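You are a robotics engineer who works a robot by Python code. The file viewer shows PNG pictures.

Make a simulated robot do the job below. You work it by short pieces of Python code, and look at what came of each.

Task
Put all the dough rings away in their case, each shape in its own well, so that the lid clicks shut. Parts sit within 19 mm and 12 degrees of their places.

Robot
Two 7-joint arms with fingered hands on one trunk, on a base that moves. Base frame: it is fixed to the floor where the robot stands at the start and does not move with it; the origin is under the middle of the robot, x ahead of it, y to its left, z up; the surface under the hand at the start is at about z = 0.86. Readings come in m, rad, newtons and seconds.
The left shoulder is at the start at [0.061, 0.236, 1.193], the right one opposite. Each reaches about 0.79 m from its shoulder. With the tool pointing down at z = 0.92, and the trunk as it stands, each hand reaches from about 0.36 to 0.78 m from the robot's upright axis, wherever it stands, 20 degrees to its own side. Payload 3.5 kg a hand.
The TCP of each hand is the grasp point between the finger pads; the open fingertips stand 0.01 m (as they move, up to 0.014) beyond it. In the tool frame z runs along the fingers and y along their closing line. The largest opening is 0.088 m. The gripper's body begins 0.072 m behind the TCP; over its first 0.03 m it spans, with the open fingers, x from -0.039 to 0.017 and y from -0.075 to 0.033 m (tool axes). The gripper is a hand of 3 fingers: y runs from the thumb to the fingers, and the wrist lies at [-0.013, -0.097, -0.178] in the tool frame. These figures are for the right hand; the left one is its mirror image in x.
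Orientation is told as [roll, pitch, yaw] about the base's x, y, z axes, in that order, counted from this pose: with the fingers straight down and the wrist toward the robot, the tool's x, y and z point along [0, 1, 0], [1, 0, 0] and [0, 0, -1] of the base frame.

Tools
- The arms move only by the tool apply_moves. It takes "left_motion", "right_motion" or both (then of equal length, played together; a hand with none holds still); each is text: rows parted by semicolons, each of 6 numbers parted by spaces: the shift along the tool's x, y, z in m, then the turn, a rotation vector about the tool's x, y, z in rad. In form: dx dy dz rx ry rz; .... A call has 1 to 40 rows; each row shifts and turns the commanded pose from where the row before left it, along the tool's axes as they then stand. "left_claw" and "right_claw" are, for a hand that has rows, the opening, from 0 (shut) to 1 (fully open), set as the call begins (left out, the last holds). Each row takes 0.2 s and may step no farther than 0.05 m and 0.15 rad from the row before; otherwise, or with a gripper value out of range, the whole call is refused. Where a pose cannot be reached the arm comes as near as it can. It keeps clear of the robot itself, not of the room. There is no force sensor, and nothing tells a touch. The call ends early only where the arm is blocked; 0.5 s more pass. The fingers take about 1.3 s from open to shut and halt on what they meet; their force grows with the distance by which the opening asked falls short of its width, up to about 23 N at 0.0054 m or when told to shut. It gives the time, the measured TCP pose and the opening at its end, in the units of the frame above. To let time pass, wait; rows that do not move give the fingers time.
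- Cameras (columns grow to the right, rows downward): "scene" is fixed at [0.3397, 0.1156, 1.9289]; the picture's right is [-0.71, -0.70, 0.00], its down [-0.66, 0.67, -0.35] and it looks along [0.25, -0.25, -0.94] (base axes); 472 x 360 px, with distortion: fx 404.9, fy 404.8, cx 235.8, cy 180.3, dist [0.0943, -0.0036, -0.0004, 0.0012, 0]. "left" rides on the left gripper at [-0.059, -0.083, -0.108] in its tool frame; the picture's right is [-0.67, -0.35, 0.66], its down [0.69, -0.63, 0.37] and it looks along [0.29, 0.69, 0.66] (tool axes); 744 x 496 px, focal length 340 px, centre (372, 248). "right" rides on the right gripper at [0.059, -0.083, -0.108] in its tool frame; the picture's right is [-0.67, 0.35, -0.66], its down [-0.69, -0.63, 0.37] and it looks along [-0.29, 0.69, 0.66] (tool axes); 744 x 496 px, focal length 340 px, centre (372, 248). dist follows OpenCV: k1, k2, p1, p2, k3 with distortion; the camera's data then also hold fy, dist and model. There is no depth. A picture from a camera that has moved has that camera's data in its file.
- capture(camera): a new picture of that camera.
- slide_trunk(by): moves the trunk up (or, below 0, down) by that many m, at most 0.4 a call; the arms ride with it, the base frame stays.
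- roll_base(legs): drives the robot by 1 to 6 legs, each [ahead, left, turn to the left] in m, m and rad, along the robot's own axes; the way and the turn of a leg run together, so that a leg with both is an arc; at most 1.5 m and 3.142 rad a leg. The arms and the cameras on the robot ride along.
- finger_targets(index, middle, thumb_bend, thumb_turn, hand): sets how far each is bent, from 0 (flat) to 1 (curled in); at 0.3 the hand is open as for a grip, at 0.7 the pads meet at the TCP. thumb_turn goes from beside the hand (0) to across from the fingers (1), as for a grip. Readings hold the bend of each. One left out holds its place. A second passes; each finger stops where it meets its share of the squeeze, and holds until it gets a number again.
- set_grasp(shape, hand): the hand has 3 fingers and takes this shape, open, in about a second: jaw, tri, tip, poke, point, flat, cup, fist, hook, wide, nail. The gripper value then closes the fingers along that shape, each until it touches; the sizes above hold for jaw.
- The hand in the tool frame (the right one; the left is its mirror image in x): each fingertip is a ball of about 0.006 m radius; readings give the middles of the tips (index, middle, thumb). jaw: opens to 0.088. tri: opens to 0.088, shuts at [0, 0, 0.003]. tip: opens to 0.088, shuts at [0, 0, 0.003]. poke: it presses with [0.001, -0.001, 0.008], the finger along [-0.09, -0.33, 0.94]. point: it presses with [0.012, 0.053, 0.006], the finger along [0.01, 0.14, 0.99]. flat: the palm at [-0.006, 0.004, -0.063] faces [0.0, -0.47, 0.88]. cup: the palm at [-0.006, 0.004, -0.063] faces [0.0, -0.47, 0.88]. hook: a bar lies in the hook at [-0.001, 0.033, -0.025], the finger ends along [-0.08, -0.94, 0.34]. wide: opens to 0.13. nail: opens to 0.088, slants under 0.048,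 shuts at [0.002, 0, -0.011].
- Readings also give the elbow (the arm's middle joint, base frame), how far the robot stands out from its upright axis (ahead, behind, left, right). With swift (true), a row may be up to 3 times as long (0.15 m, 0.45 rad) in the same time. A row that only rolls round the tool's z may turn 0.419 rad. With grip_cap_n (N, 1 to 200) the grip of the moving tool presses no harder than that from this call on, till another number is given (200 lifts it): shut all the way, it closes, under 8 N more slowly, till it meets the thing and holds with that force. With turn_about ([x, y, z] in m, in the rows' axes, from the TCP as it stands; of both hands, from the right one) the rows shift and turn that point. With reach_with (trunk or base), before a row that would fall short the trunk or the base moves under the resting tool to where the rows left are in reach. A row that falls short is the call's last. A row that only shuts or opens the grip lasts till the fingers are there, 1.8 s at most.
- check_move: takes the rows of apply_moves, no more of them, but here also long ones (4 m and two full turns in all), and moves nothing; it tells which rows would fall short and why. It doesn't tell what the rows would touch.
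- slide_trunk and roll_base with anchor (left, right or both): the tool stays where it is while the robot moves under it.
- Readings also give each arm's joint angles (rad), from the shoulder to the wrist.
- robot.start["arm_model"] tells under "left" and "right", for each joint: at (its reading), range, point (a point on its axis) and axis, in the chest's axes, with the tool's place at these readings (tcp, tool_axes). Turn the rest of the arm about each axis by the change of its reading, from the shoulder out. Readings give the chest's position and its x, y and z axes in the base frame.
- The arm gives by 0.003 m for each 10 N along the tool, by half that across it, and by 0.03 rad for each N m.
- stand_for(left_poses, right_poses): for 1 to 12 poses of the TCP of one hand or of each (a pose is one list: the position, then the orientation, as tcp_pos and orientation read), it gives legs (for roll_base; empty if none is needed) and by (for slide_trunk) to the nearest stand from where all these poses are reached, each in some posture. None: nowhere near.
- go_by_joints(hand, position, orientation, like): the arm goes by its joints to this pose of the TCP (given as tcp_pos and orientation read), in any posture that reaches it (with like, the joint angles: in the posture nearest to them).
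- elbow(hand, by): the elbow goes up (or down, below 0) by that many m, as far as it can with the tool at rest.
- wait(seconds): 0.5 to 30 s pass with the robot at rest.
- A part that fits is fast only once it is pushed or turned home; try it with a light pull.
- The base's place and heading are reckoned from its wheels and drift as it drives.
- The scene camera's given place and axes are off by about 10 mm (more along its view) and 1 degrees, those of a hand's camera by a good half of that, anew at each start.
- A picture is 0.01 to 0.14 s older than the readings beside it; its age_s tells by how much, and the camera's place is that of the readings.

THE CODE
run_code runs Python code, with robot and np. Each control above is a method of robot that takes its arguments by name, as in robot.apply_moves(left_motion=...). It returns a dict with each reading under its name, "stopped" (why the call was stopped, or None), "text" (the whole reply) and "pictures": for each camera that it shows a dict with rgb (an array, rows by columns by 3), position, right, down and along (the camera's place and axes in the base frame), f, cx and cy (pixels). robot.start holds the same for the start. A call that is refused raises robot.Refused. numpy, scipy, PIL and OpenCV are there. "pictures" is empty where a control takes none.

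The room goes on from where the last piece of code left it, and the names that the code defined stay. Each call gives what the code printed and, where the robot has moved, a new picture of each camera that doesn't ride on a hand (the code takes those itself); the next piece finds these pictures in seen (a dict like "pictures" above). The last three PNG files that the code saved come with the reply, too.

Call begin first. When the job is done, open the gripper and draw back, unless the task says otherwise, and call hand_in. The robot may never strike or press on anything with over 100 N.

Request:
begin()

```text
The code runs in /workdir/runs/start0.
time: 0.0
left_tcp_pos: [0.5573, 0.066, 1.1454]
left_orientation: [0.002, 0.003, 0.0]
left_width: 0.0875
left_shape: jaw
left_bend: [0.3, 0.3, 0.3, 0.97]
left_fingertips: [[-0.0055, 0.0489, 0.0022], [0.0082, 0.0506, 0.0032], [-0.0003, -0.0504, 0.0008]]
left_joint angles: [1.286, -0.22, 0.215, 1.625, 0.892, -2.84, 1.354]
left_elbow: [0.3123, 0.112, 1.0791]
right_tcp_pos: [0.4048, -0.3876, 1.0883]
right_orientation: [0.001, 0.002, -0.001]
right_width: 0.0877
right_shape: jaw
right_bend: [0.3, 0.3, 0.3, 0.97]
right_fingertips: [[0.0055, 0.0485, 0.002], [-0.0088, 0.0498, 0.0026], [0.0002, -0.0502, 0.0009]]
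right_joint angles: [-0.049, 1.618, 0.44, 2.185, 1.829, -1.492, 1.091]
right_elbow: [0.0679, -0.5446, 1.202]
trunk travel left (down, up): [-0.26, 0.195]
robot x, y, heading: [-0.001, -0.0006, 0.002]
stands out: [0.621, 0.23, 0.316, 0.61]
chest position: [0.0041, -0.0023, 1.1829]
chest axes: [[0.9946, 0.0002, -0.104], [0.0, 1.0, 0.0018], [0.104, -0.0018, 0.9946]]
at 0 s; pictures: scene
```

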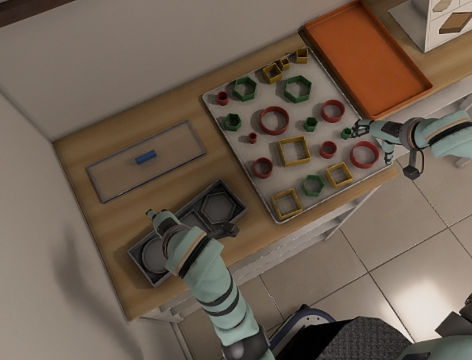

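```python
from PIL import Image
import cv2, json
print(robot.start.keys())
print({k:v for k,v in robot.start.items() if k not in('pictures',)})
def save(p,name,scale=1,crop=None):
    im=p['rgb'] if isinstance(p,dict) else p
    if crop: im=im[crop[1]:crop[3],crop[0]:crop[2]]
    im=cv2.resize(np.ascontiguousarray(im),None,fx=scale,fy=scale,interpolation=cv2.INTER_CUBIC)
    Image.fromarray(im).save(name)
r=robot.capture(camera='scene'); print(r.keys()); S0=r['pictures']['scene']; print({k:v for k,v in S0.items() if k!='rgb'})
save(S0,'scene.png',3)
L0=robot.capture(camera='left')['pictures']['left']; save(L0,'l.png',1.5)
R0=robot.capture(camera='right')['pictures']['right']; save(R0,'r.png',1.5)
print({k:v for k,v in L0.items() if k!='rgb'})
```

```text
dict_keys(['stopped', 'text', 'time', 'left_tcp_pos', 'left_orientation', 'left_width', 'left_shape', 'left_bend', 'left_fingertips', 'left_joint angles', 'left_elbow', 'right_tcp_pos', 'right_orientation', 'right_width', 'right_shape', 'right_bend', 'right_fingertips', 'right_joint angles', 'right_elbow', 'trunk travel left (down, up)', 'robot x, y, heading', 'stands out', 'chest position', 'chest axes', 'pictures', 'arm_model'])
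{'stopped': None, 'text': 'time: 0.0\nleft_tcp_pos: [0.5573, 0.066, 1.1454]\nleft_orientation: [0.002, 0.003, 0.0]\nleft_width: 0.0875\nleft_shape: jaw\nleft_bend: [0.3, 0.3, 0.3, 0.97]\nleft_fingertips: [[-0.0055, 0.0489, 0.0022], [0.0082, 0.0506, 0.0032], [-0.0003, -0.0504, 0.0008]]\nleft_joint angles: [1.286, -0.22, 0.215, 1.625, 0.892, -2.84, 1.354]\nleft_elbow: [0.3123, 0.112, 1.0791]\nright_tcp_pos: [0.4048, -0.3876, 1.0883]\nright_orientation: [0.001, 0.002, -0.001]\nright_width: 0.0877\nright_shape: jaw\nright_bend: [0.3, 0.3, 0.3, 0.97]\nright_fingertips: [[0.0055, 0.0485, 0.002], [-0.0088, 0.0498, 0.0026], [0.0002, -0.0502, 0.0009]]\nright_joint angles: [-0.049, 1.618, 0.44, 2.185, 1.829, -1.492, 1.091]\nright_elbow: [0.0679, -0.5446, 1.202]\ntrunk travel left (down, up): [-0.26, 0.195]\nrobot x, y, heading: [-0.001, -0.0006, 0.002]\nstands out: [0.621, 0.23, 0.316, 0.61]\nchest position: [0.0041, -0.0023, 1.1829]\nchest axes: [[0.9946, 0.0002, -0.104], [0.0, 1.0, 0.0018], [0.104, -0.0018, 0.9946]]', 'time': 0.0, 'left_tcp_pos': [0.5573, 0.066, 1.1454], 'left_orientation': [0.002, 0.003, 0.0], 'left_width': 0.0875, 'left_shape': 'jaw', 'left_bend': [0.3, 0.3, 0.3, 0.97], 'left_fingertips': [[-0.0055, 0.0489, 0.0022], [0.0082, 0.0506, 0.0032], [-0.0003, -0.0504, 0.0008]], 'left_joint angles': [1.286, -0.22, 0.215, 1.625, 0.892, -2.84, 1.354], 'left_elbow': [0.3123, 0.112, 1.0791], 'right_tcp_pos': [0.4048, -0.3876, 1.0883], 'right_orientation': [0.001, 0.002, -0.001], 'right_width': 0.0877, 'right_shape': 'jaw', 'right_bend': [0.3, 0.3, 0.3, 0.97], 'right_fingertips': [[0.0055, 0.0485, 0.002], [-0.0088, 0.0498, 0.0026], [0.0002, -0.0502, 0.0009]], 'right_joint angles': [-0.049, 1.618, 0.44, 2.185, 1.829, -1.492, 1.091], 'right_elbow': [0.0679, -0.5446, 1.202], 'trunk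 travel left (down, up)': [-0.26, 0.195], 'robot x, y, heading': [-0.001, -0.0006, 0.002], 'stands out': [0.621, 0.23, 0.316, 0.61], 'chest position': [0.0041, -0.0023, 1.1829], 'chest axes': [[0.9946, 0.0002, -0.104], [0.0, 1.0, 0.0018], [0.104, -0.0018, 0.9946]], 'arm_model': {'left': {'at': [1.28683, -0.21939, 0.2152, 1.6256, 0.89239, -2.83948, 1.35455], 'range': [[-1.15192, 2.96706], [-0.40143, 2.56563], [-2.56563, 2.56563], [0.03491, 2.51327], [-2.86234, 2.86234], [-2.86234, 2.86234], [-3.00197, 3.00197]], 'point': [[0.037, 0.1751, 0.0007], [0.0561, 0.2383, 0.0143], [0.1315, 0.2019, -0.0197], [0.3181, 0.1143, -0.0723], [0.3726, 0.0964, 0.0045], [0.4362, 0.0833, 0.1878], [0.4737, 0.0832, 0.1476]], 'axis': [[0.0005, -0.9559, -0.2938], [0.2778, -0.2821, 0.9183], [-0.8343, 0.4031, 0.3762], [-0.406, -0.9107, 0.0755], [-0.3269, 0.0675, -0.9427], [-0.9595, -0.1865, -0.2113], [-0.6826, 0.0018, 0.7308]], 'slides': [False, False, False, False, False, False, False], 'tcp': [0.5512, 0.0702, 0.0212], 'tool_axes': [[-0.0001, 1.0, -0.0025], [0.9945, 0.0004, 0.1053], [0.1053, -0.0025, -0.9944]]}, 'right': {'at': [-0.04939, 1.61809, 0.44035, 2.18445, 1.82893, -1.49226, 1.09013], 'range': [[-1.15192, 2.96706], [-0.40143, 2.56563], [-2.56563, 2.56563], [0.03491, 2.51327], [-2.86234, 2.86234], [-2.86234, 2.86234], [-3.00197, 3.00197]], 'point': [[0.0369, -0.1709, 0.0013], [0.0359, -0.2383, 0.0014], [0.0348, -0.3285, 0.0059], [0.0588, -0.5388, 0.0274], [0.1435, -0.5091, 0.0611], [0.2916, -0.3961, 0.1168], [0.3291, -0.3962, 0.0766]], 'axis': [[-0.0009, -0.9548, 0.2972], [-0.9989, 0.0148, 0.0447], [-0.0126, -0.9987, 0.0493], [-0.3847, 0.0504, 0.9216], [0.7618, 0.5811, 0.2862], [0.9024, -0.4005, 0.1588], [0.682, -0.0021, -0.7313]], 'slides': [False, False, False, False, False, False, False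], 'tcp': [0.4066, -0.3839, -0.05], 'tool_axes': [[0.0006, 1.0, -0.0024], [0.9945, -0.0003, 0.1046], [0.1046, -0.0024, -0.9945]]}}}
dict_keys(['stopped', 'text', 'taken', 'pictures'])
{'position': array([0.3397, 0.1156, 1.9289]), 'right': array([-0.7112, -0.7029,  0.    ]), 'down': array([-0.6586,  0.6664, -0.3496]), 'along': array([ 0.2458, -0.2487, -0.9369]), 'f': 404.9, 'cx': 235.8, 'cy': 180.3, 'fy': 404.8, 'dist': array([ 0.0943, -0.0036, -0.0004,  0.0012,  0.    ]), 'model': 'radial', 'age_s': 0.112}
{'position': array([0.4733, 0.0066, 1.2536]), 'right': array([-0.3507, -0.669 , -0.6553]), 'down': array([-0.6295,  0.6865, -0.3639]), 'along': array([ 0.6934,  0.285 , -0.6619]), 'f': 340.3, 'cx': 372.0, 'cy': 248.0, 'age_s': 0.039}
at 0 s; pictures: scene.png, l.png, r.png
```

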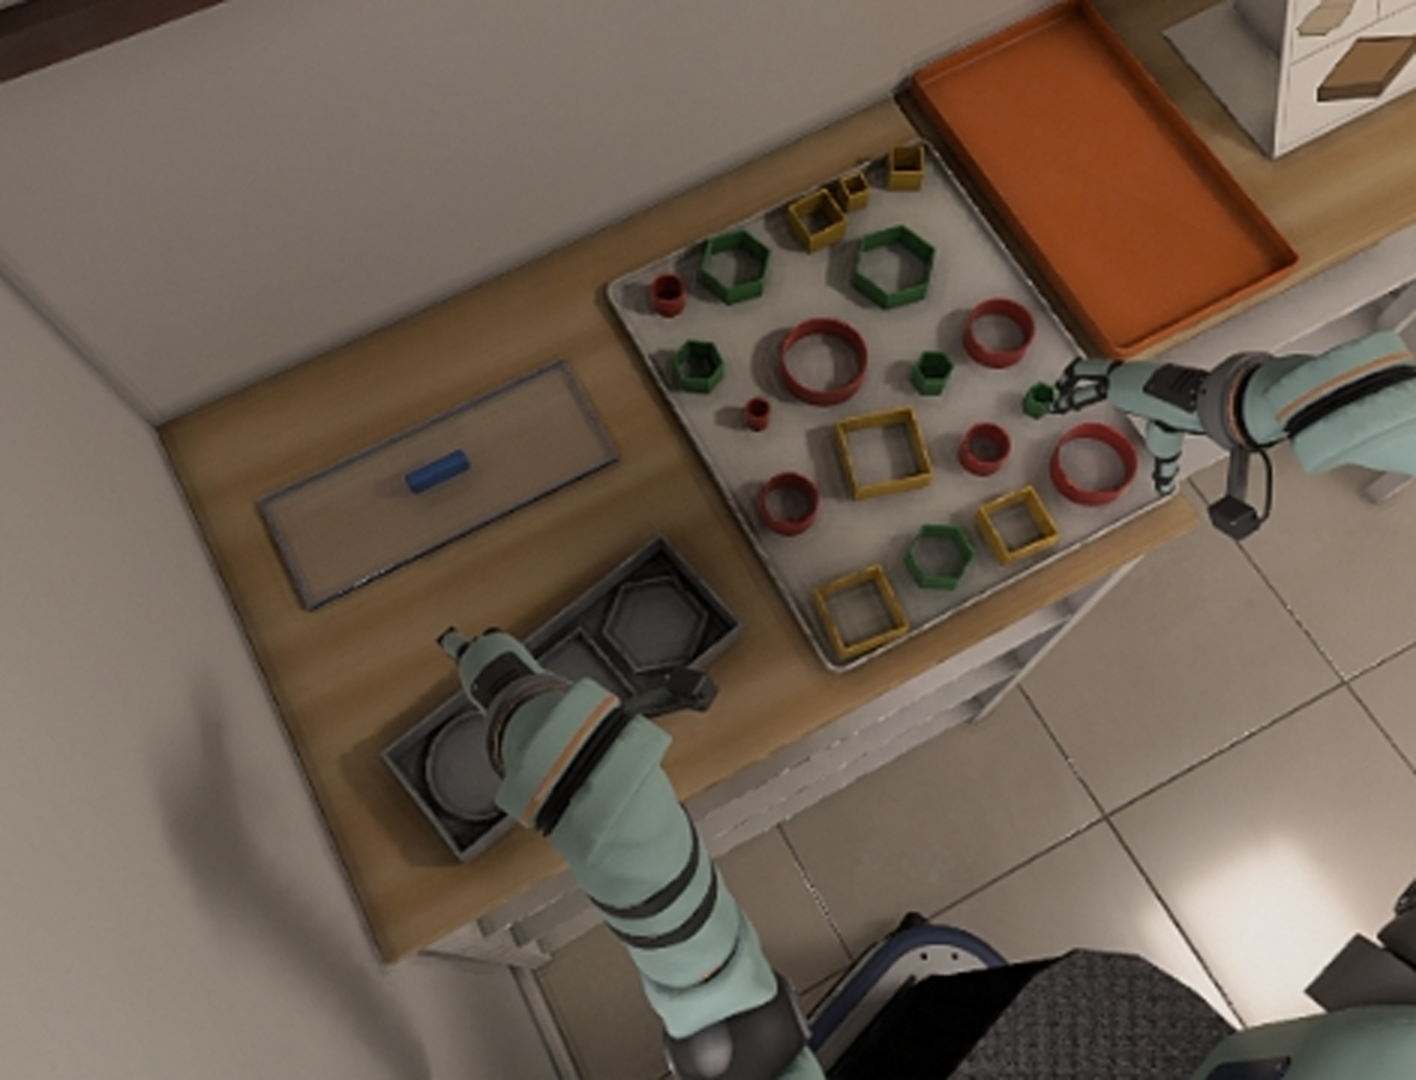

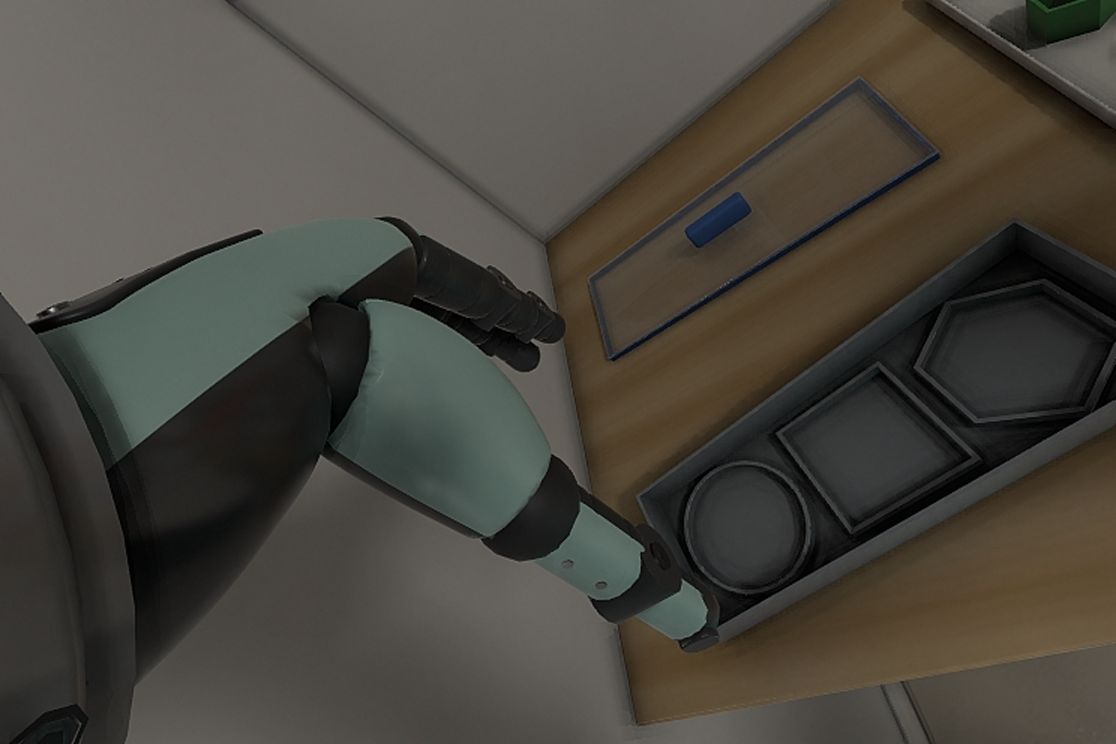

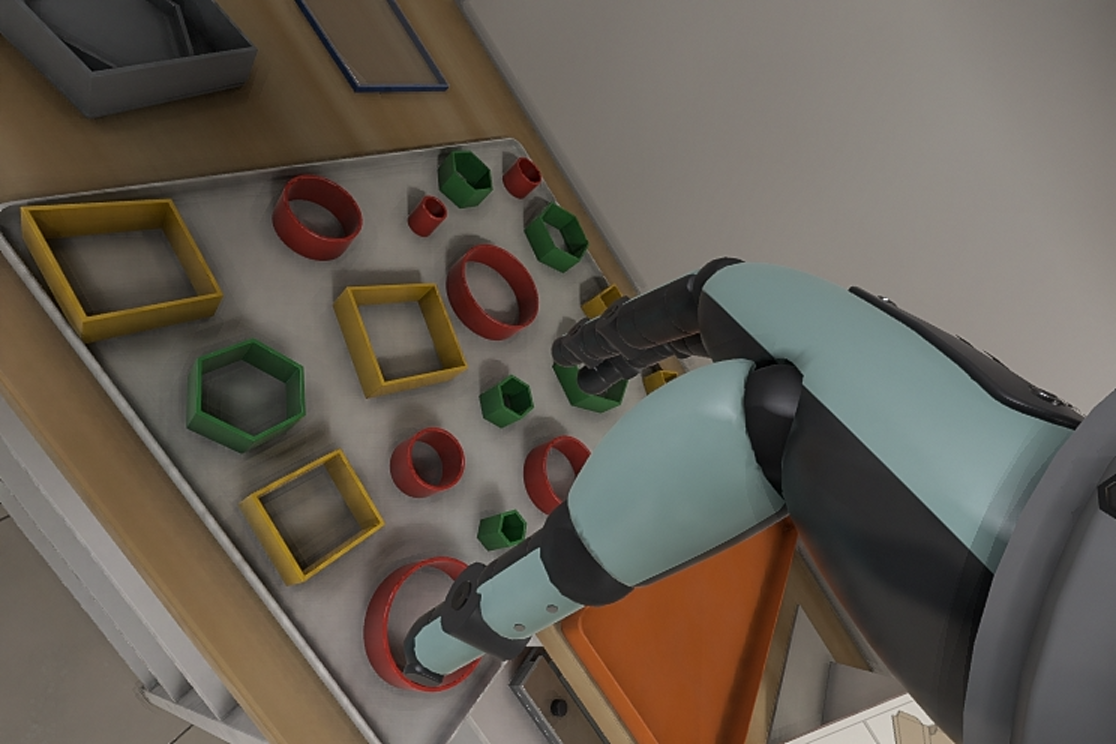

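```python
from scipy.spatial.transform import Rotation as Rot
def camR(p):
    R=np.array([p['right'],p['down'],p['along']]).T
    u,s,vt=np.linalg.svd(R); return u@vt
def rays(p,uv):
    uv=np.atleast_2d(np.array(uv,float))
    if 'dist' in p:
        K=np.array([[p['f'],0,p['cx']],[0,p['fy'],p['cy']],[0,0,1]])
        xy=cv2.undistortPoints(uv.reshape(-1,1,2),K,np.array(p['dist'])).reshape(-1,2)
    else: xy=(uv-[p['cx'],p['cy']])/p['f']
    return np.c_[xy,np.ones(len(xy))]@camR(p).T
def bp(p,uv,z):
    d=rays(p,uv); o=np.array(p['position'])
    return o+d*((z-o[2])/d[:,2])[:,None]
def proj(p,X):
    X=np.atleast_2d(X); c=(X-np.array(p['position']))@camR(p)
    x=c[:,0]/c[:,2]; y=c[:,1]/c[:,2]
    if 'dist' in p:
        k1,k2,p1,p2,k3=p['dist']; r2=x*x+y*y; f=1+k1*r2+k2*r2*r2
        x,y=x*f+2*p1*x*y+p2*(r2+2*x*x), y*f+p1*(r2+2*y*y)+2*p2*x*y
        return np.c_[p['cx']+p['f']*x,p['cy']+p['fy']*y]
    return np.c_[p['cx']+p['f']*x,p['cy']+p['f']*y]
np.set_printoptions(precision=4,suppress=True,linewidth=160)
def s3(uv,z): return bp(S0,(np.array(uv,float)+0.5)/3-0.5,z)
print('counter',s3([(160,428),(388,962),(1197,515),(895,95)],0.86))
print('tray',s3([(607,290),(835,672),(1180,492),(925,140)],0.87))
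print('case',s3([(384,752),(462,858),(744,627),(662,538)],0.90))
print('lid',s3([(260,502),(309,608),(619,460),(566,362),(437,471)],0.87))
print('red',s3([(668,290),(757,409),(823,357),(998,327),(985,443),(1093,460),(789,500)],0.89))
print('green',s3([(735,260),(893,260),(698,361),(932,367),(1039,395),(938,552)],0.89))
print('yellow',s3([(816,213),(852,185),(906,160),(883,448),(1017,521),(860,607)],0.89))
def ortho(p,z,xr,yr,res=0.0005):
    xs=np.arange(xr[1],xr[0],-res); ys=np.arange(yr[1],yr[0],-res)
    Y,X=np.meshgrid(ys,xs); P=np.c_[X.ravel(),Y.ravel(),np.full(X.size,z)]
    uv=proj(p,P).astype(np.float32)
    return cv2.remap(p['rgb'],uv[:,0].reshape(X.shape),uv[:,1].reshape(X.shape),cv2.INTER_CUBIC)
save(ortho(S0,0.87,(0.2,1.1),(-0.7,0.5),0.001),'o.png')
```

```text
counter [[ 1.0745  0.1178  0.86  ]
 [ 0.5485  0.2784  0.86  ]
 [ 0.315  -0.5071  0.86  ]
 [ 0.8371 -0.6713  0.86  ]]
tray [[ 0.8796 -0.2858  0.87  ]
 [ 0.4499 -0.1567  0.87  ]
 [ 0.3402 -0.5091  0.87  ]
 [ 0.7718 -0.6434  0.87  ]]
case [[ 0.6712  0.1691  0.9   ]
 [ 0.559   0.1803  0.9   ]
 [ 0.5311 -0.1226  0.9   ]
 [ 0.6421 -0.1306  0.9   ]]
lid [[ 0.9423  0.0999  0.87  ]
 [ 0.8294  0.1337  0.87  ]
 [ 0.7367 -0.1648  0.87  ]
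 [ 0.8494 -0.2012  0.87  ]
 [ 0.8507 -0.0357  0.87  ]]
red [[ 0.8268 -0.3205  0.89  ]
 [ 0.6742 -0.2885  0.89  ]
 [ 0.6675 -0.3732  0.89  ]
 [ 0.569  -0.5151  0.89  ]
 [ 0.4976 -0.4123  0.89  ]
 [ 0.4158 -0.4681  0.89  ]
 [ 0.5883 -0.2419  0.89  ]]
green [[ 0.8037 -0.3914  0.89  ]
 [ 0.6918 -0.5008  0.89  ]
 [ 0.7503 -0.2855  0.89  ]
 [ 0.5856 -0.4382  0.89  ]
 [ 0.494  -0.4858  0.89  ]
 [ 0.4573 -0.2995  0.89  ]]
yellow [[ 0.7837 -0.4876  0.89  ]
 [ 0.7804 -0.5372  0.89  ]
 [ 0.7613 -0.5975  0.89  ]
 [ 0.5619 -0.342   0.89  ]
 [ 0.4263 -0.3725  0.89  ]
 [ 0.4723 -0.2112  0.89  ]]
at 0 s; pictures: o.png
```

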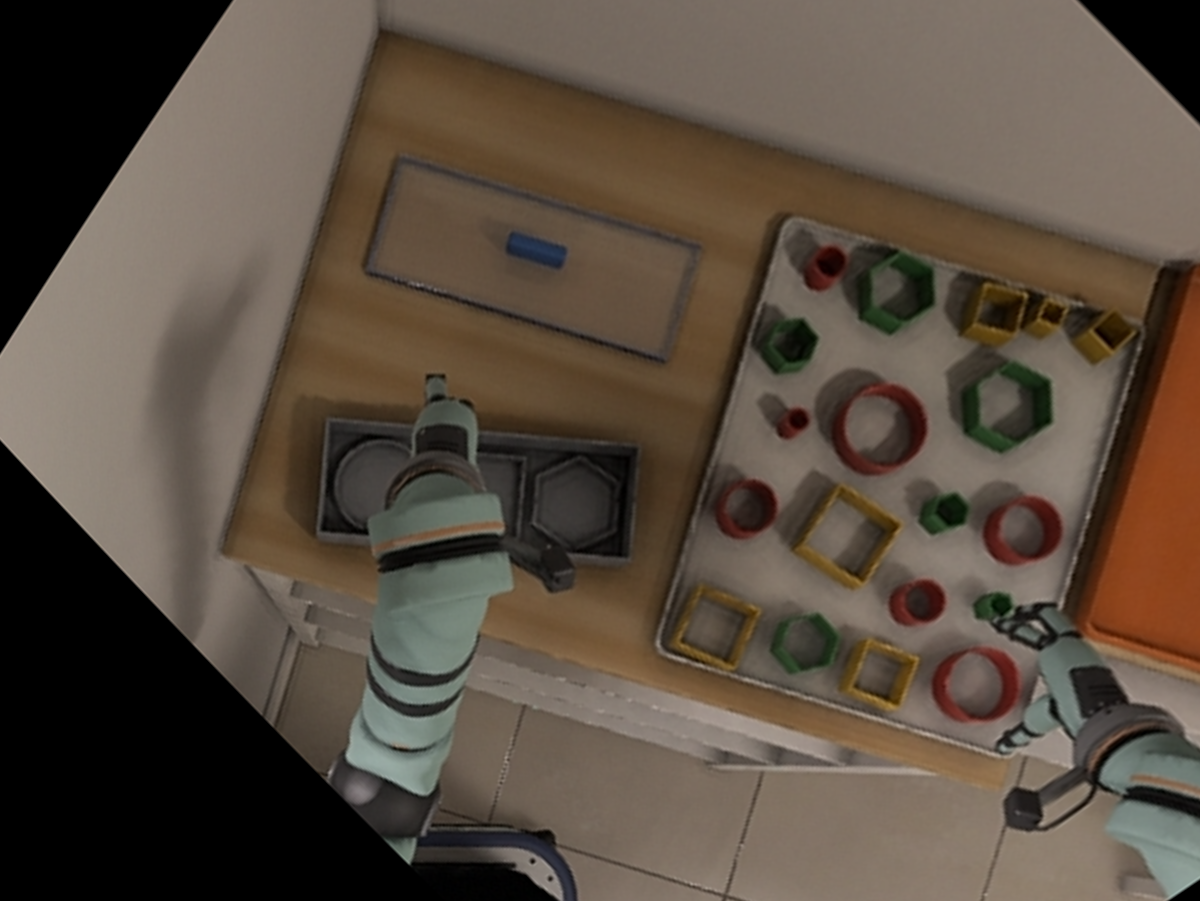

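```python
R0m=np.array([[0,1,0],[1,0,0],[0,0,-1.]]).T
def o2R(o): return Rot.from_euler('xyz',o).as_matrix()@R0m
def R2o(R): return Rot.from_matrix(R@R0m.T).as_euler('xyz')
ST=dict(robot.start)
def upd(r):
    for k,v in r.items():
        if k not in('pictures',): ST[k]=v
    if r.get('stopped'): print('STOPPED:',r['stopped'])
    return r
def pose(h): return np.array(ST[h+'_tcp_pos']),o2R(ST[h+'_orientation'])
def mkrows(p0,Ra,p1,Rb,step=0.04,astep=0.12,nmin=1):
    rv=Rot.from_matrix(Ra.T@Rb).as_rotvec(); d=np.array(p1)-p0
    n=max(nmin,int(np.ceil(np.linalg.norm(d)/step)),int(np.ceil(np.linalg.norm(rv)/astep)))
    rows=[];R=Ra.copy()
    for i in range(n):
        rows.append(np.r_[R.T@d/n,rv/n]); R=R@Rot.from_rotvec(rv/n).as_matrix()
    return rows
def txt(rows): return '; '.join(' '.join('%.5f'%v for v in r) for r in rows)
def chk(h,p,o):
    p0,Ra=pose(h); rows=mkrows(p0,Ra,p,o2R(o),0.1,0.3)
    return robot.check_move(**{h+'_motion':txt(rows)})['text']
for yaw in (-0.3,0.0,0.3):
    P=[[0.83,-0.32,0.89,0,0,yaw],[0.76,-0.60,0.89,0,0,yaw],[0.42,-0.47,0.89,0,0,yaw],[0.47,-0.21,0.89,0,0,yaw],[0.61,0.125,0.90,0,0,yaw+0.3],[0.59,-0.08,0.9,0,0,yaw+0.3],[0.61,0.125,1.0,0,0,yaw+0.3]]
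    r=robot.stand_for(right_poses=P); print(yaw,r['text'])
print(chk('right',[0.61,0.125,0.92],[0,0,0.3]))
print(chk('right',[0.76,-0.6,0.92],[0,0,-0.3]))
```

```text
-0.3 legs: [[0.15, -0.15, 0.0], [0.0, 0.0, 1.047]]
by: 0.1
0.0 legs: [[0.075, -0.15, 0.0], [0.0, 0.0, 1.047]]
by: 0.1
0.3 legs: [[0.075, -0.225, 0.0], [0.0, 0.0, 1.047]]
by: 0.1
right hand would fall short: row 6 (row 6: the arm would meet the other arm; short by 0.072 m and 0.035 rad; another posture of the arm reaches the last pose; with reach_with the robot looks for a place from which the rows are in reach)
right fingertips at the last pose, as now bent (base frame): [[0.655, 0.145, 0.92], [0.66, 0.132, 0.919], [0.562, 0.111, 0.921]]
right hand would fall short: row 4, 5 (row 4: the arm is stretched; short by 0.029 m and 0.017 rad; no clear posture reaches the last pose from here; it does with the base 0.071 m ahead and -0.071 to the left and the trunk moved by -0.15; with reach_with the robot looks for a place from which the rows are in reach)
right fingertips at the last pose, as now bent (base frame): [[0.808, -0.609, 0.92], [0.805, -0.623, 0.919], [0.712, -0.584, 0.921]]
at 0 s; pictures: scene
```

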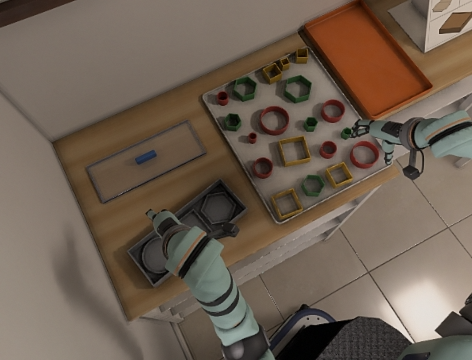

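```python
AM=robot.start['arm_model']
from scipy.optimize import least_squares
def fk_chest(h,q):
    m=AM[h]; R=np.eye(3); t=np.zeros(3); pts=[]
    for i in range(7):
        a=np.array(m['axis'][i]); a=a/np.linalg.norm(a); c=np.array(m['point'][i])
        pts.append(R@c+t)
        Ri=Rot.from_rotvec(a*(q[i]-m['at'][i])).as_matrix(); ti=c-Ri@c
        t=R@ti+t; R=R@Ri
    Rt=np.array(m['tool_axes']).T; u,s,vt=np.linalg.svd(Rt)
    return R@np.array(m['tcp'])+t, R@(u@vt), np.array(pts)
def chest():
    C=np.array(ST['chest axes']).T; u,s,vt=np.linalg.svd(C); return np.array(ST['chest position']),u@vt
def fk(h,q,ch=None):
    c,C=ch or chest(); p,R,pts=fk_chest(h,q); return c+C@p,C@R,pts@C.T+c
def ik(h,p,R,q0,ch=None,w=0.003,margin=0.03):
    rg=np.array(AM[h]['range']); lo=rg[:,0]+margin; hi=rg[:,1]-margin
    q0=np.clip(q0,lo+1e-4,hi-1e-4)
    def f(q):
        pp,RR,_=fk(h,q,ch); return np.r_[pp-p,0.2*Rot.from_matrix(RR@R.T).as_rotvec(),w*(q-q0)]
    s=least_squares(f,q0,bounds=(lo,hi),max_nfev=60)
    return s.x,np.linalg.norm(s.fun[:6])
for h in('left','right'):
    p,R,pts=fk(h,ST[h+'_joint angles']); print(p,R2o(R)); print(pts)
for q in ([0,0.2,0,1.57,0,0,0],[0,0.2,0,2.2,0,0,0],[-0.4,0.2,0,2.2,0,0,0],[0,0.2,0,0.3,0,0,0]):
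    p,R,pts=fk('left',q); print(q,p,R2o(R),pts[3],pts[5])
def move(h,p,R=None,claw=None,step=0.04,astep=0.12,nmin=1,extra=0,**kw):
    p0,Ra=pose(h)
    if R is None: R=Ra
    elif np.ndim(R)==1: R=o2R(R)
    rows=mkrows(p0,Ra,np.array(p,float),R,step,astep,nmin)+[np.zeros(6)]*extra
    a={h+'_motion':txt(rows)}
    if claw is not None: a[h+'_claw']=float(claw)
    r=upd(robot.apply_moves(**a,**kw))
    pp,RR=pose(h); e=pp-p; ea=Rot.from_matrix(RR@R.T).as_rotvec()
    if np.linalg.norm(e)>0.003 or np.linalg.norm(ea)>0.02: print('move err',e,ea,r['text'][-300:])
    return r
def cap(c):
    p=robot.capture(camera=c)['pictures'][c]
    if c!='scene': p['tcp']=pose(c)
    return p
L0['tcp']=pose('left'); R0['tcp']=pose('right')
print(chk('left',[0.58,0.10,1.04],[0,0,0]))
```

```text
[0.5544 0.0679 1.1462] [ 0.0005  0.0002 -0.0001]
[[0.041  0.1728 1.1801]
 [0.0614 0.236  1.1917]
 [0.1328 0.1996 1.1499]
 [0.3128 0.1121 1.0779]
 [0.3751 0.094  1.1485]
 [0.4576 0.0805 1.324 ]
 [0.4907 0.0806 1.2801]]
[ 0.4033 -0.3858  1.0902] [ 0.0001 -0.0007 -0.0004]
[[ 0.0409 -0.1732  1.18  ]
 [ 0.04   -0.2406  1.1801]
 [ 0.0393 -0.3308  1.1845]
 [ 0.0655 -0.5411  1.203 ]
 [ 0.1532 -0.5114  1.2278]
 [ 0.3062 -0.3984  1.268 ]
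 [ 0.3393 -0.3984  1.2241]]
[0, 0.2, 0, 1.57, 0, 0, 0] [0.5172 0.2993 0.7742] [ 0.2877 -0.7994 -0.2298] [0.0397 0.3    0.8835] [0.3212 0.3059 0.8262]
[0, 0.2, 0, 2.2, 0, 0, 0] [0.4885 0.2401 1.0704] [ 1.0339 -1.3386 -1.0425] [0.0397 0.3    0.8835] [0.301  0.2713 0.9996]
[-0.4, 0.2, 0, 2.2, 0, 0, 0] [0.4048 0.2908 0.9144] [ 0.4127 -1.022  -0.3394] [-0.085   0.2959  0.9097] [0.2022 0.2991 0.9194]
[0, 0.2, 0, 0.3, 0, 0, 0] [0.0789 0.3834 0.4024] [0.2204 0.4401 0.0744] [0.0397 0.3    0.8835] [0.0684 0.3561 0.6032]
every row is in reach
left fingertips at the last pose, as now bent (base frame): [[0.627, 0.096, 1.04], [0.628, 0.11, 1.039], [0.528, 0.101, 1.04]]
at 0 s; pictures: scene
```

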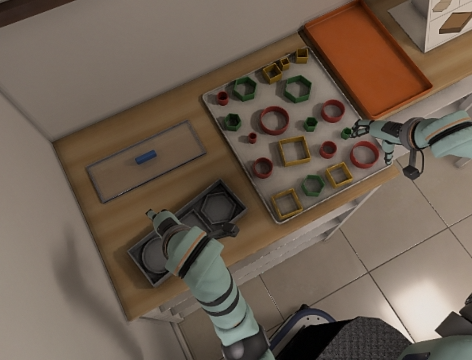

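```python
import time
LV=[L0]
for p in ([0.58,0.09,1.05],[0.58,0.0,1.03]):
    move('left',p,[0,0,0]); LV.append(cap('left')); print(ST['left_elbow'],ST['left_joint angles'],ST['chest position'],ST['time'])
save(LV[1],'a.png',1.5); save(LV[2],'b.png',1.5)
```

```text
[0.3172, 0.2302, 1.0319] [1.052, 0.173, -0.204, 1.635, 1.066, -2.403, 1.401] [0.0041, -0.0045, 1.1836] 1.2
STOPPED: stopped in row 2 (left hand): the arm was blocked; the commanded pose is now the measured one
move err [0.0062 0.0781 0.0171] [ 0.003 -0.001 -0.001] , heading: [-0.0012, -0.0007, 0.002]
stands out: [0.65, 0.23, 0.3, 0.613]
chest position: [0.0029, -0.0064, 1.1842]
chest axes: [[0.9946, 0.0006, -0.1038], [-0.0001, 1.0, 0.0051], [0.1038, -0.0051, 0.9946]]
stopped in row 2 (left hand): the arm was blocked; the commanded pose is now the measured one
[0.3188, 0.2357, 1.0358] [1.072, 0.18, -0.232, 1.595, 1.049, -2.349, 1.393] [0.0029, -0.0064, 1.1842] 2.5
at 2 s; pictures: scene, a.png, b.png
```

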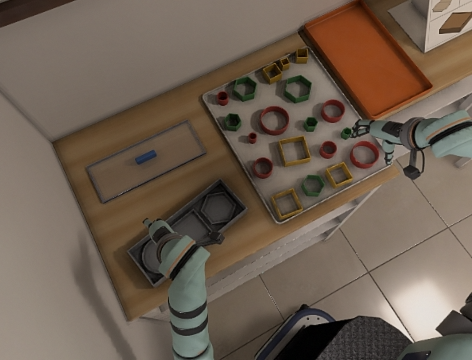

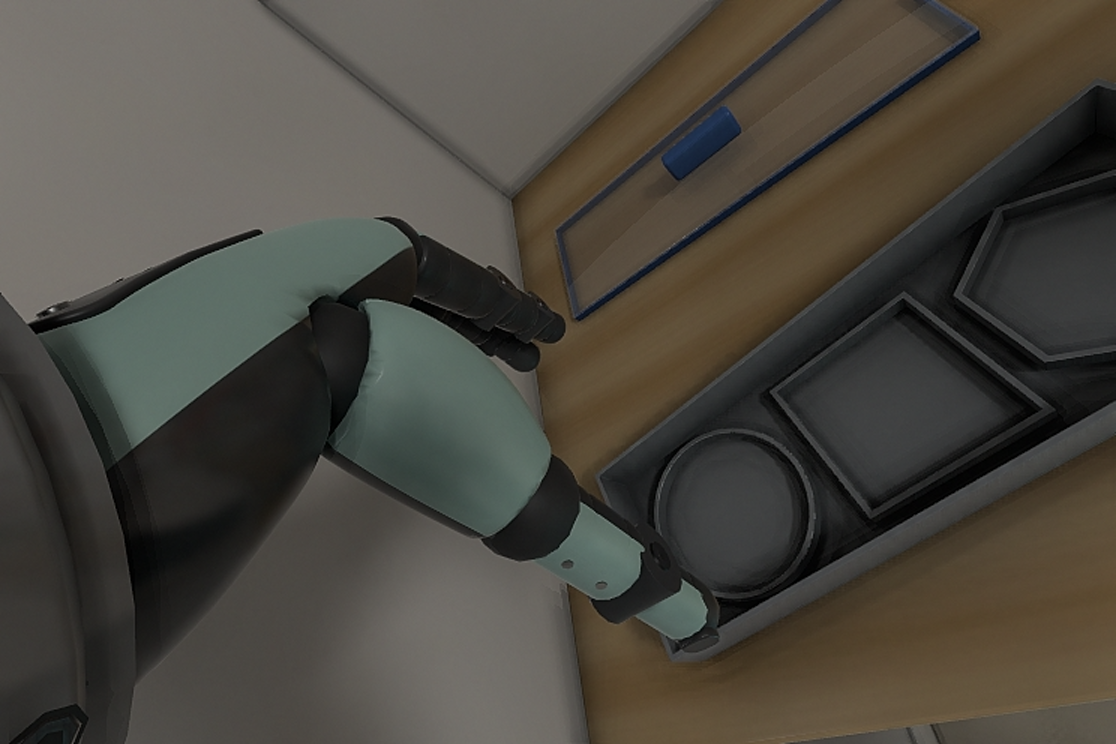

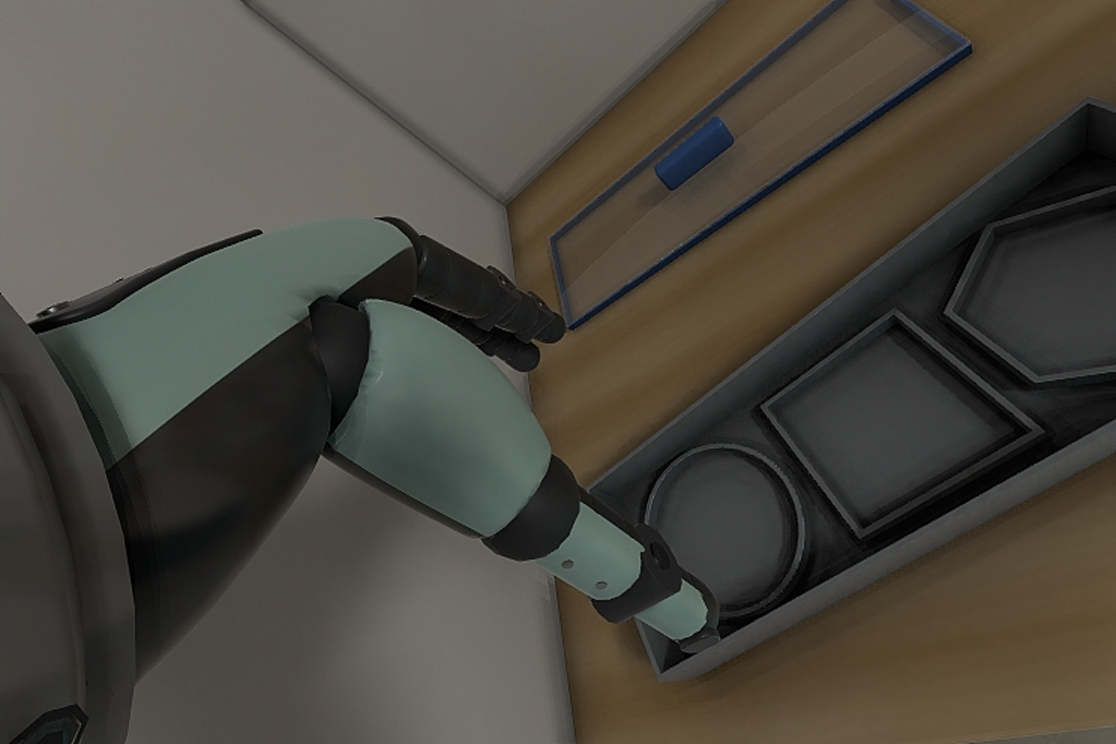

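```python
r=upd(robot.roll_base(legs=[[-0.03,-0.17,0],[0,0,-0.29]])); print(r['text'])
S1=cap('scene'); save(S1,'scene.png',2.5)
```

```text
time: 5.3
left_tcp_pos: [0.555, -0.2615, 1.0466]
left_orientation: [0.003, -0.003, -0.29]
left_width: 0.0875
left_shape: jaw
left_bend: [0.3, 0.3, 0.3, 0.97]
left_fingertips: [[-0.0055, 0.0489, 0.0022], [0.0082, 0.0506, 0.0032], [-0.0003, -0.0504, 0.0008]]
left_joint angles: [1.073, 0.178, -0.237, 1.592, 1.042, -2.344, 1.395]
left_elbow: [0.3437, -0.0389, 1.0382]
right_tcp_pos: [0.2473, -0.6562, 1.0889]
right_orientation: [0.003, 0.004, -0.294]
right_width: 0.0878
right_shape: jaw
right_bend: [0.3, 0.3, 0.3, 0.97]
right_fingertips: [[0.0055, 0.0485, 0.002], [-0.0088, 0.0498, 0.0026], [0.0002, -0.0502, 0.0009]]
right_joint angles: [-0.051, 1.618, 0.44, 2.183, 1.831, -1.492, 1.089]
right_elbow: [-0.1242, -0.7047, 1.2043]
trunk travel left (down, up): [-0.26, 0.195]
robot x, y, heading: [-0.0302, -0.1664, -0.291]
stands out: [0.65, 0.264, 0.303, 0.61]
chest position: [-0.0268, -0.1696, 1.1838]
chest axes: [[0.9522, -0.2874, -0.1038], [0.2891, 0.9573, 0.0018], [0.0988, -0.0317, 0.9946]]
at 5 s; pictures: scene, scene.png
```

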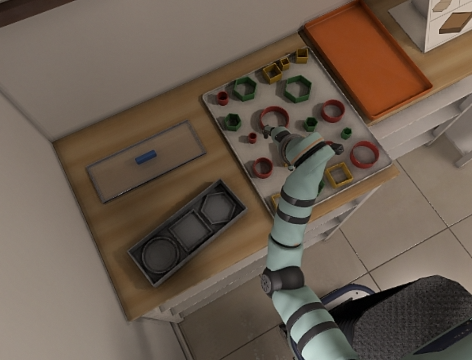

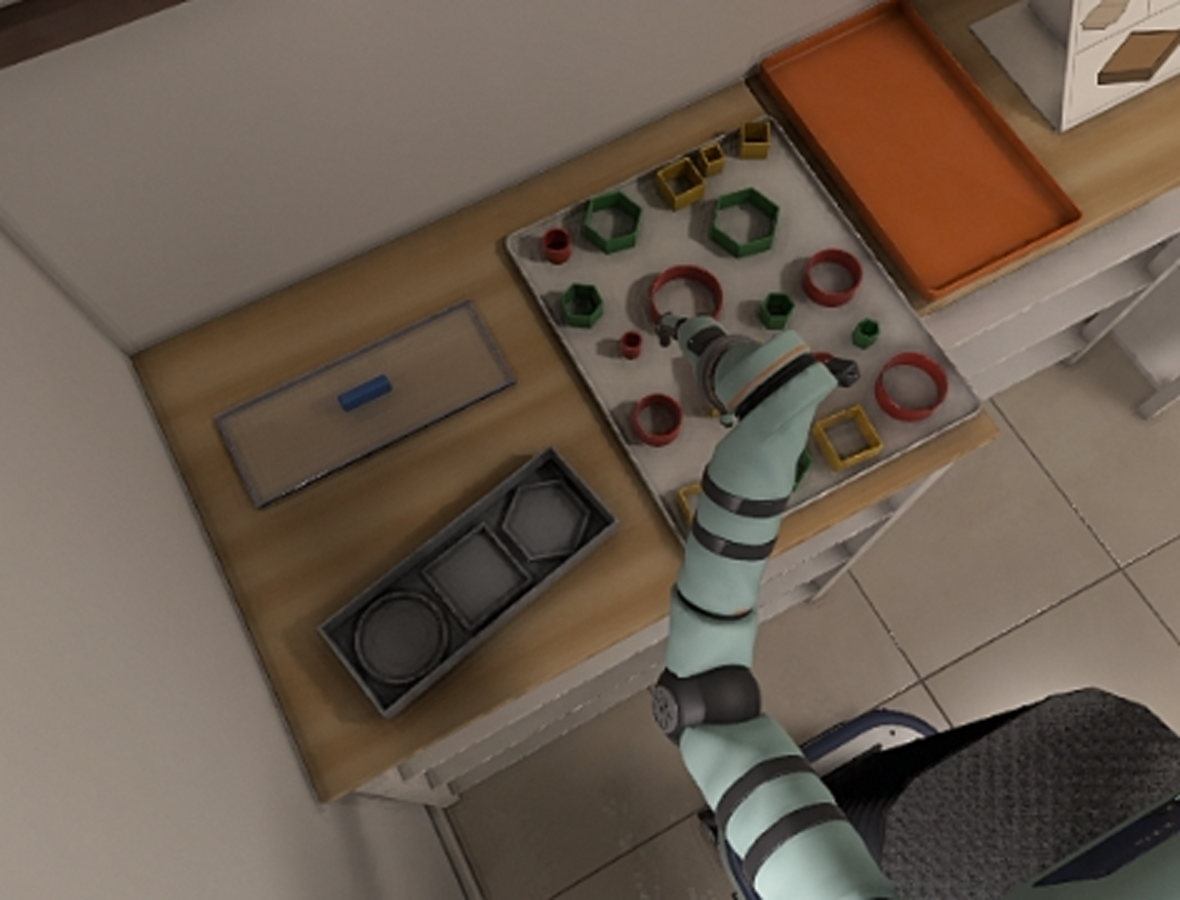

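```python
LV=[cap('left')]
move('left',[0.555,-0.26,1.14],[0,0,-0.29]); print(ST['left_elbow'],ST['left_joint angles'])
CH=[(ST['trunk travel left (down, up)'],ST['chest position'],ST['chest axes'])]
r=upd(robot.slide_trunk(by=-0.08)); print(r['text'])
LV.append(cap('left'))
save(LV[0],'a.png',1.5); save(LV[1],'b.png',1.5)
for yaw in (-0.3,-0.7):
    P=[[0.83,-0.32,0.89,0,0,yaw],[0.76,-0.60,0.89,0,0,yaw],[0.42,-0.47,0.89,0,0,yaw],[0.47,-0.21,0.89,0,0,yaw],[0.61,0.125,0.90,0,0,yaw+0.3],[0.59,-0.08,0.9,0,0,yaw+0.3],[0.61,0.125,1.0,0,0,yaw+0.3]]
    r=robot.stand_for(left_poses=P); print(yaw,r['text'])
```

```text
[0.3729, -0.0489, 1.1018] [1.3, 0.239, -0.202, 1.527, 1.382, -2.639, 1.639]
time: 8.5
left_tcp_pos: [0.5534, -0.2555, 1.0635]
left_orientation: [-0.003, -0.002, -0.289]
left_width: 0.0875
left_shape: jaw
left_bend: [0.3, 0.3, 0.3, 0.97]
left_fingertips: [[-0.0055, 0.0489, 0.0022], [0.0082, 0.0506, 0.0032], [-0.0003, -0.0504, 0.0008]]
left_joint angles: [1.597, 0.737, -0.752, 1.679, 1.747, -2.218, 1.841]
left_elbow: [0.4312, 0.0399, 1.1118]
right_tcp_pos: [0.2454, -0.6544, 1.0095]
right_orientation: [0.005, 0.0, -0.296]
right_width: 0.0878
right_shape: jaw
right_bend: [0.3, 0.3, 0.3, 0.97]
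right_fingertips: [[0.0055, 0.0485, 0.002], [-0.0088, 0.0498, 0.0026], [0.0002, -0.0502, 0.0009]]
right_joint angles: [-0.258, 1.56, 0.794, 2.26, 1.883, -1.553, 1.108]
right_elbow: [-0.1204, -0.7061, 1.1097]
trunk travel left (down, up): [-0.18, 0.275]
robot x, y, heading: [-0.0301, -0.1664, -0.291]
stands out: [0.647, 0.264, 0.401, 0.61]
chest position: [0.0029, -0.1774, 1.1001]
chest axes: [[0.938, -0.2827, -0.2004], [0.2888, 0.9574, 0.0011], [0.1916, -0.059, 0.9797]]
-0.3 legs: [[0.15, 0.075, 0.0], [0.0, 0.0, -1.571]]
by: 0.2
-0.7 legs: [[0.15, 0.15, 0.0], [0.0, 0.0, -1.571]]
by: 0.2
at 9 s; pictures: scene, a.png, b.png
```

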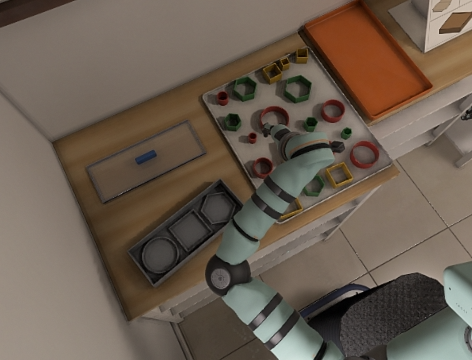

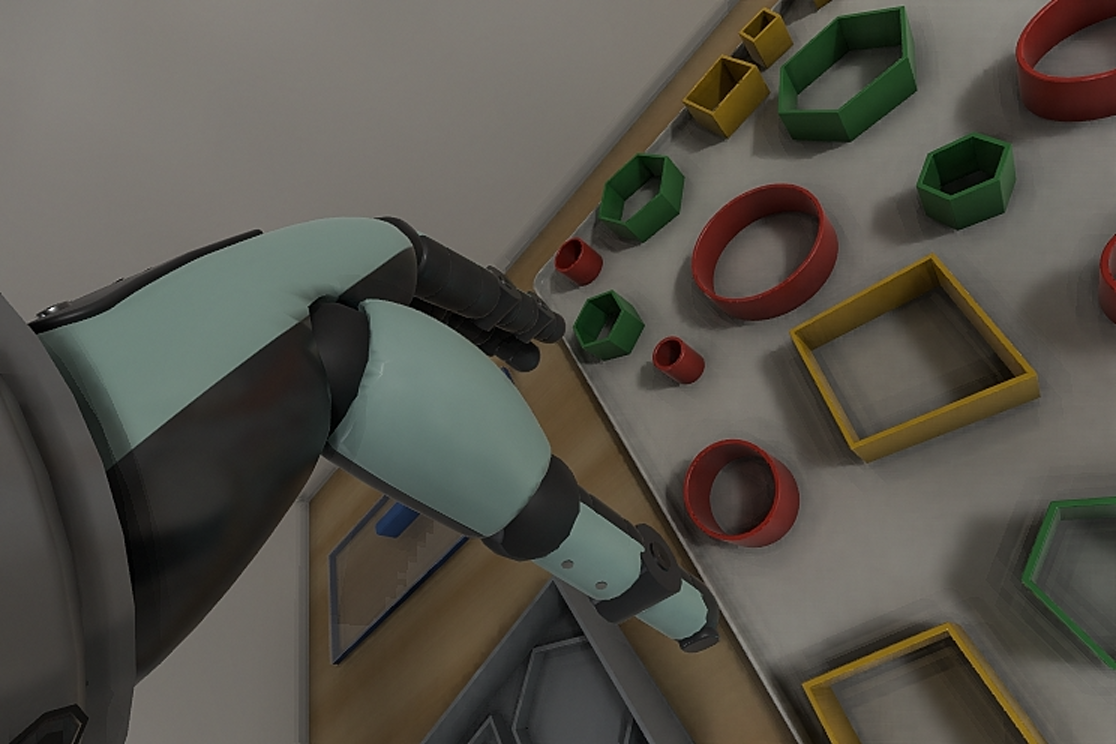

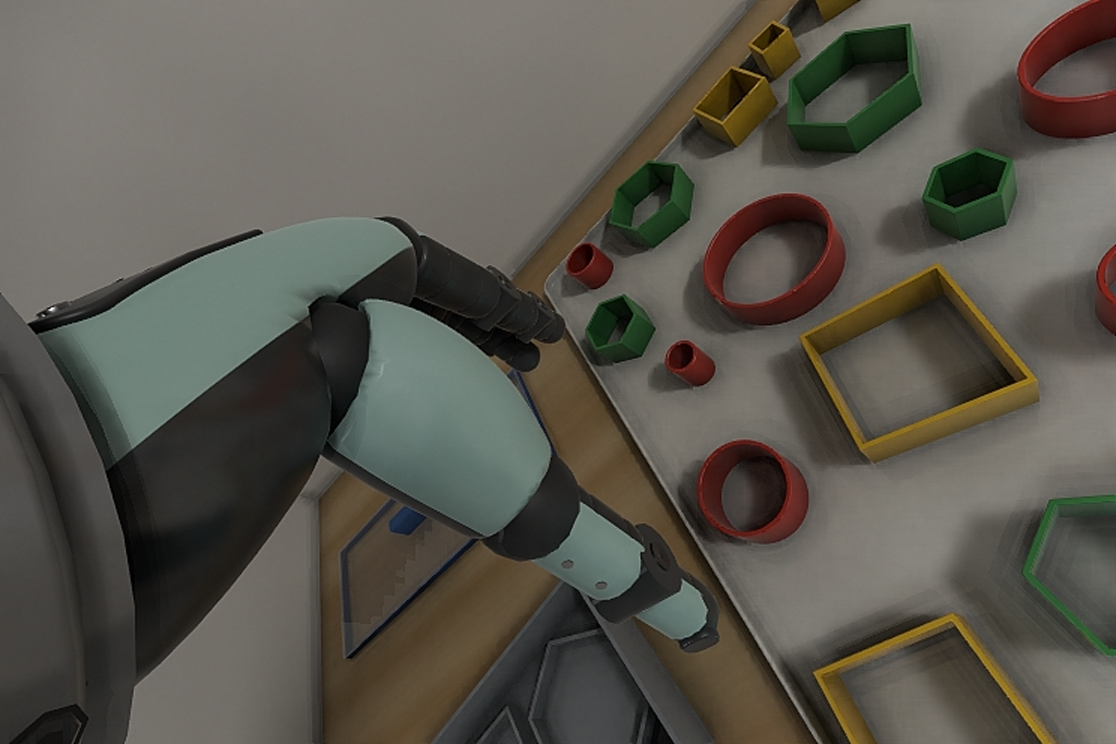

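```python
nv=np.array([np.cos(-0.29),np.sin(-0.29),0]); tv=np.array([-np.sin(-0.29),np.cos(-0.29),0])
for z in (0.1,0.2,0.3):
    P=bp(S1,np.array([(805,755),(835,735),(880,712),(920,715),(945,728)])/2.5,z); print(z,P@nv,P@tv)
print('counter',s3([(160,428),(388,962),(1197,515),(895,95)],0.86)@np.c_[nv,tv])
c0,C0=chest(); b0=np.array(ST['robot x, y, heading'][:2]+[0]); print(b0@nv,b0@tv)
tg={'farL':[0.83,-0.32],'farR':[0.76,-0.60],'far2':[0.78,-0.537],'nearR':[0.416,-0.468],'nearL':[0.47,-0.21],'circ':[0.61,0.125],'sq':[0.6,0.025],'hex':[0.59,-0.075],'lid':[0.85,-0.036]}
q0=np.array(ST['left_joint angles'])
for dn,dt in((0.10,-0.05),(0.12,-0.10)):
    ch=(c0+dn*nv+dt*tv,C0); print(dn,dt)
    for k,v in tg.items():
        ok=[]
        for yaw in np.arange(-1.8,1.3,0.2):
            q,e=ik('left',np.r_[v,0.89],o2R([0,0,yaw]),q0,ch)
            if e<0.001: ok.append(round(yaw,1))
        print(k,ok[:1],ok[-1:],len(ok))
```

```text
0.1 [0.2252 0.2283 0.2238 0.1877 0.1505] [-0.1762 -0.2396 -0.3294 -0.3868 -0.4113]
0.2 [0.2288 0.2319 0.2276 0.1935 0.1582] [-0.1552 -0.2151 -0.3    -0.3543 -0.3775]
0.3 [0.2325 0.2354 0.2313 0.1992 0.166 ] [-0.1342 -0.1907 -0.2706 -0.3217 -0.3436]
counter [[ 0.9959  0.4201]
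 [ 0.446   0.4236]
 [ 0.4469 -0.3959]
 [ 0.9941 -0.4039]]
0.018739309604512446 -0.16805894286096834
0.1 -0.05
farL [np.float64(-0.6)] [np.float64(-0.0)] 4
farR [] [] 0
far2 [] [] 0
nearR [np.float64(-1.8)] [np.float64(0.8)] 14
nearL [np.float64(-1.8)] [np.float64(-1.0)] 5
circ [np.float64(-1.8)] [np.float64(1.2)] 16
sq [np.float64(-1.8)] [np.float64(1.0)] 15
hex [np.float64(-1.8)] [np.float64(0.6)] 13
lid [np.float64(-0.6)] [np.float64(1.0)] 9
0.12 -0.1
farL [np.float64(-0.8)] [np.float64(0.4)] 7
farR [] [] 0
far2 [] [] 0
nearR [np.float64(-1.8)] [np.float64(0.8)] 14
nearL [np.float64(-1.8)] [np.float64(-1.2)] 4
circ [np.float64(-1.8)] [np.float64(1.2)] 16
sq [np.float64(-1.8)] [np.float64(1.2)] 16
hex [np.float64(-1.8)] [np.float64(0.8)] 14
lid [np.float64(-0.6)] [np.float64(1.0)] 9
at 9 s; pictures: none, as the robot has not moved
```

```python
NT=np.c_[nv,tv]
print('sign',s3([(1275,157),(1415,95),(1165,35)],0.86)@NT)
print('tray2',s3([(1120,355),(1297,260),(915,80)],0.87)@NT)
for z in (0,0.45): print('seat',z,bp(S1,np.array([(1143,412),(1160,385),(1112,345),(1075,362)])/2.5,z)@NT)
print(np.array(ST['right_tcp_pos'])@NT,np.array(ST['right_elbow'])@NT)
R1=cap('right'); save(R1,'r.png',1.3)
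save(S1,'scene.png',5,(330,0,472,200))
```

```text
sign [[ 0.7332 -0.6991]
 [ 0.7243 -0.8644]
 [ 0.9168 -0.6937]]
tray2 [[ 0.6168 -0.4263]
 [ 0.6204 -0.6355]
 [ 0.9935 -0.4266]]
seat 0 [[ 0.4629 -1.1512]
 [ 0.4938 -1.2175]
 [ 0.6104 -1.1935]
 [ 0.6151 -1.1059]]
seat 0.45 [[ 0.4231 -0.8341]
 [ 0.4468 -0.885 ]
 [ 0.5362 -0.8665]
 [ 0.5399 -0.7994]]
[ 0.4223 -0.5569] [ 0.0865 -0.711 ]
at 9 s; pictures: r.png, scene.png
```

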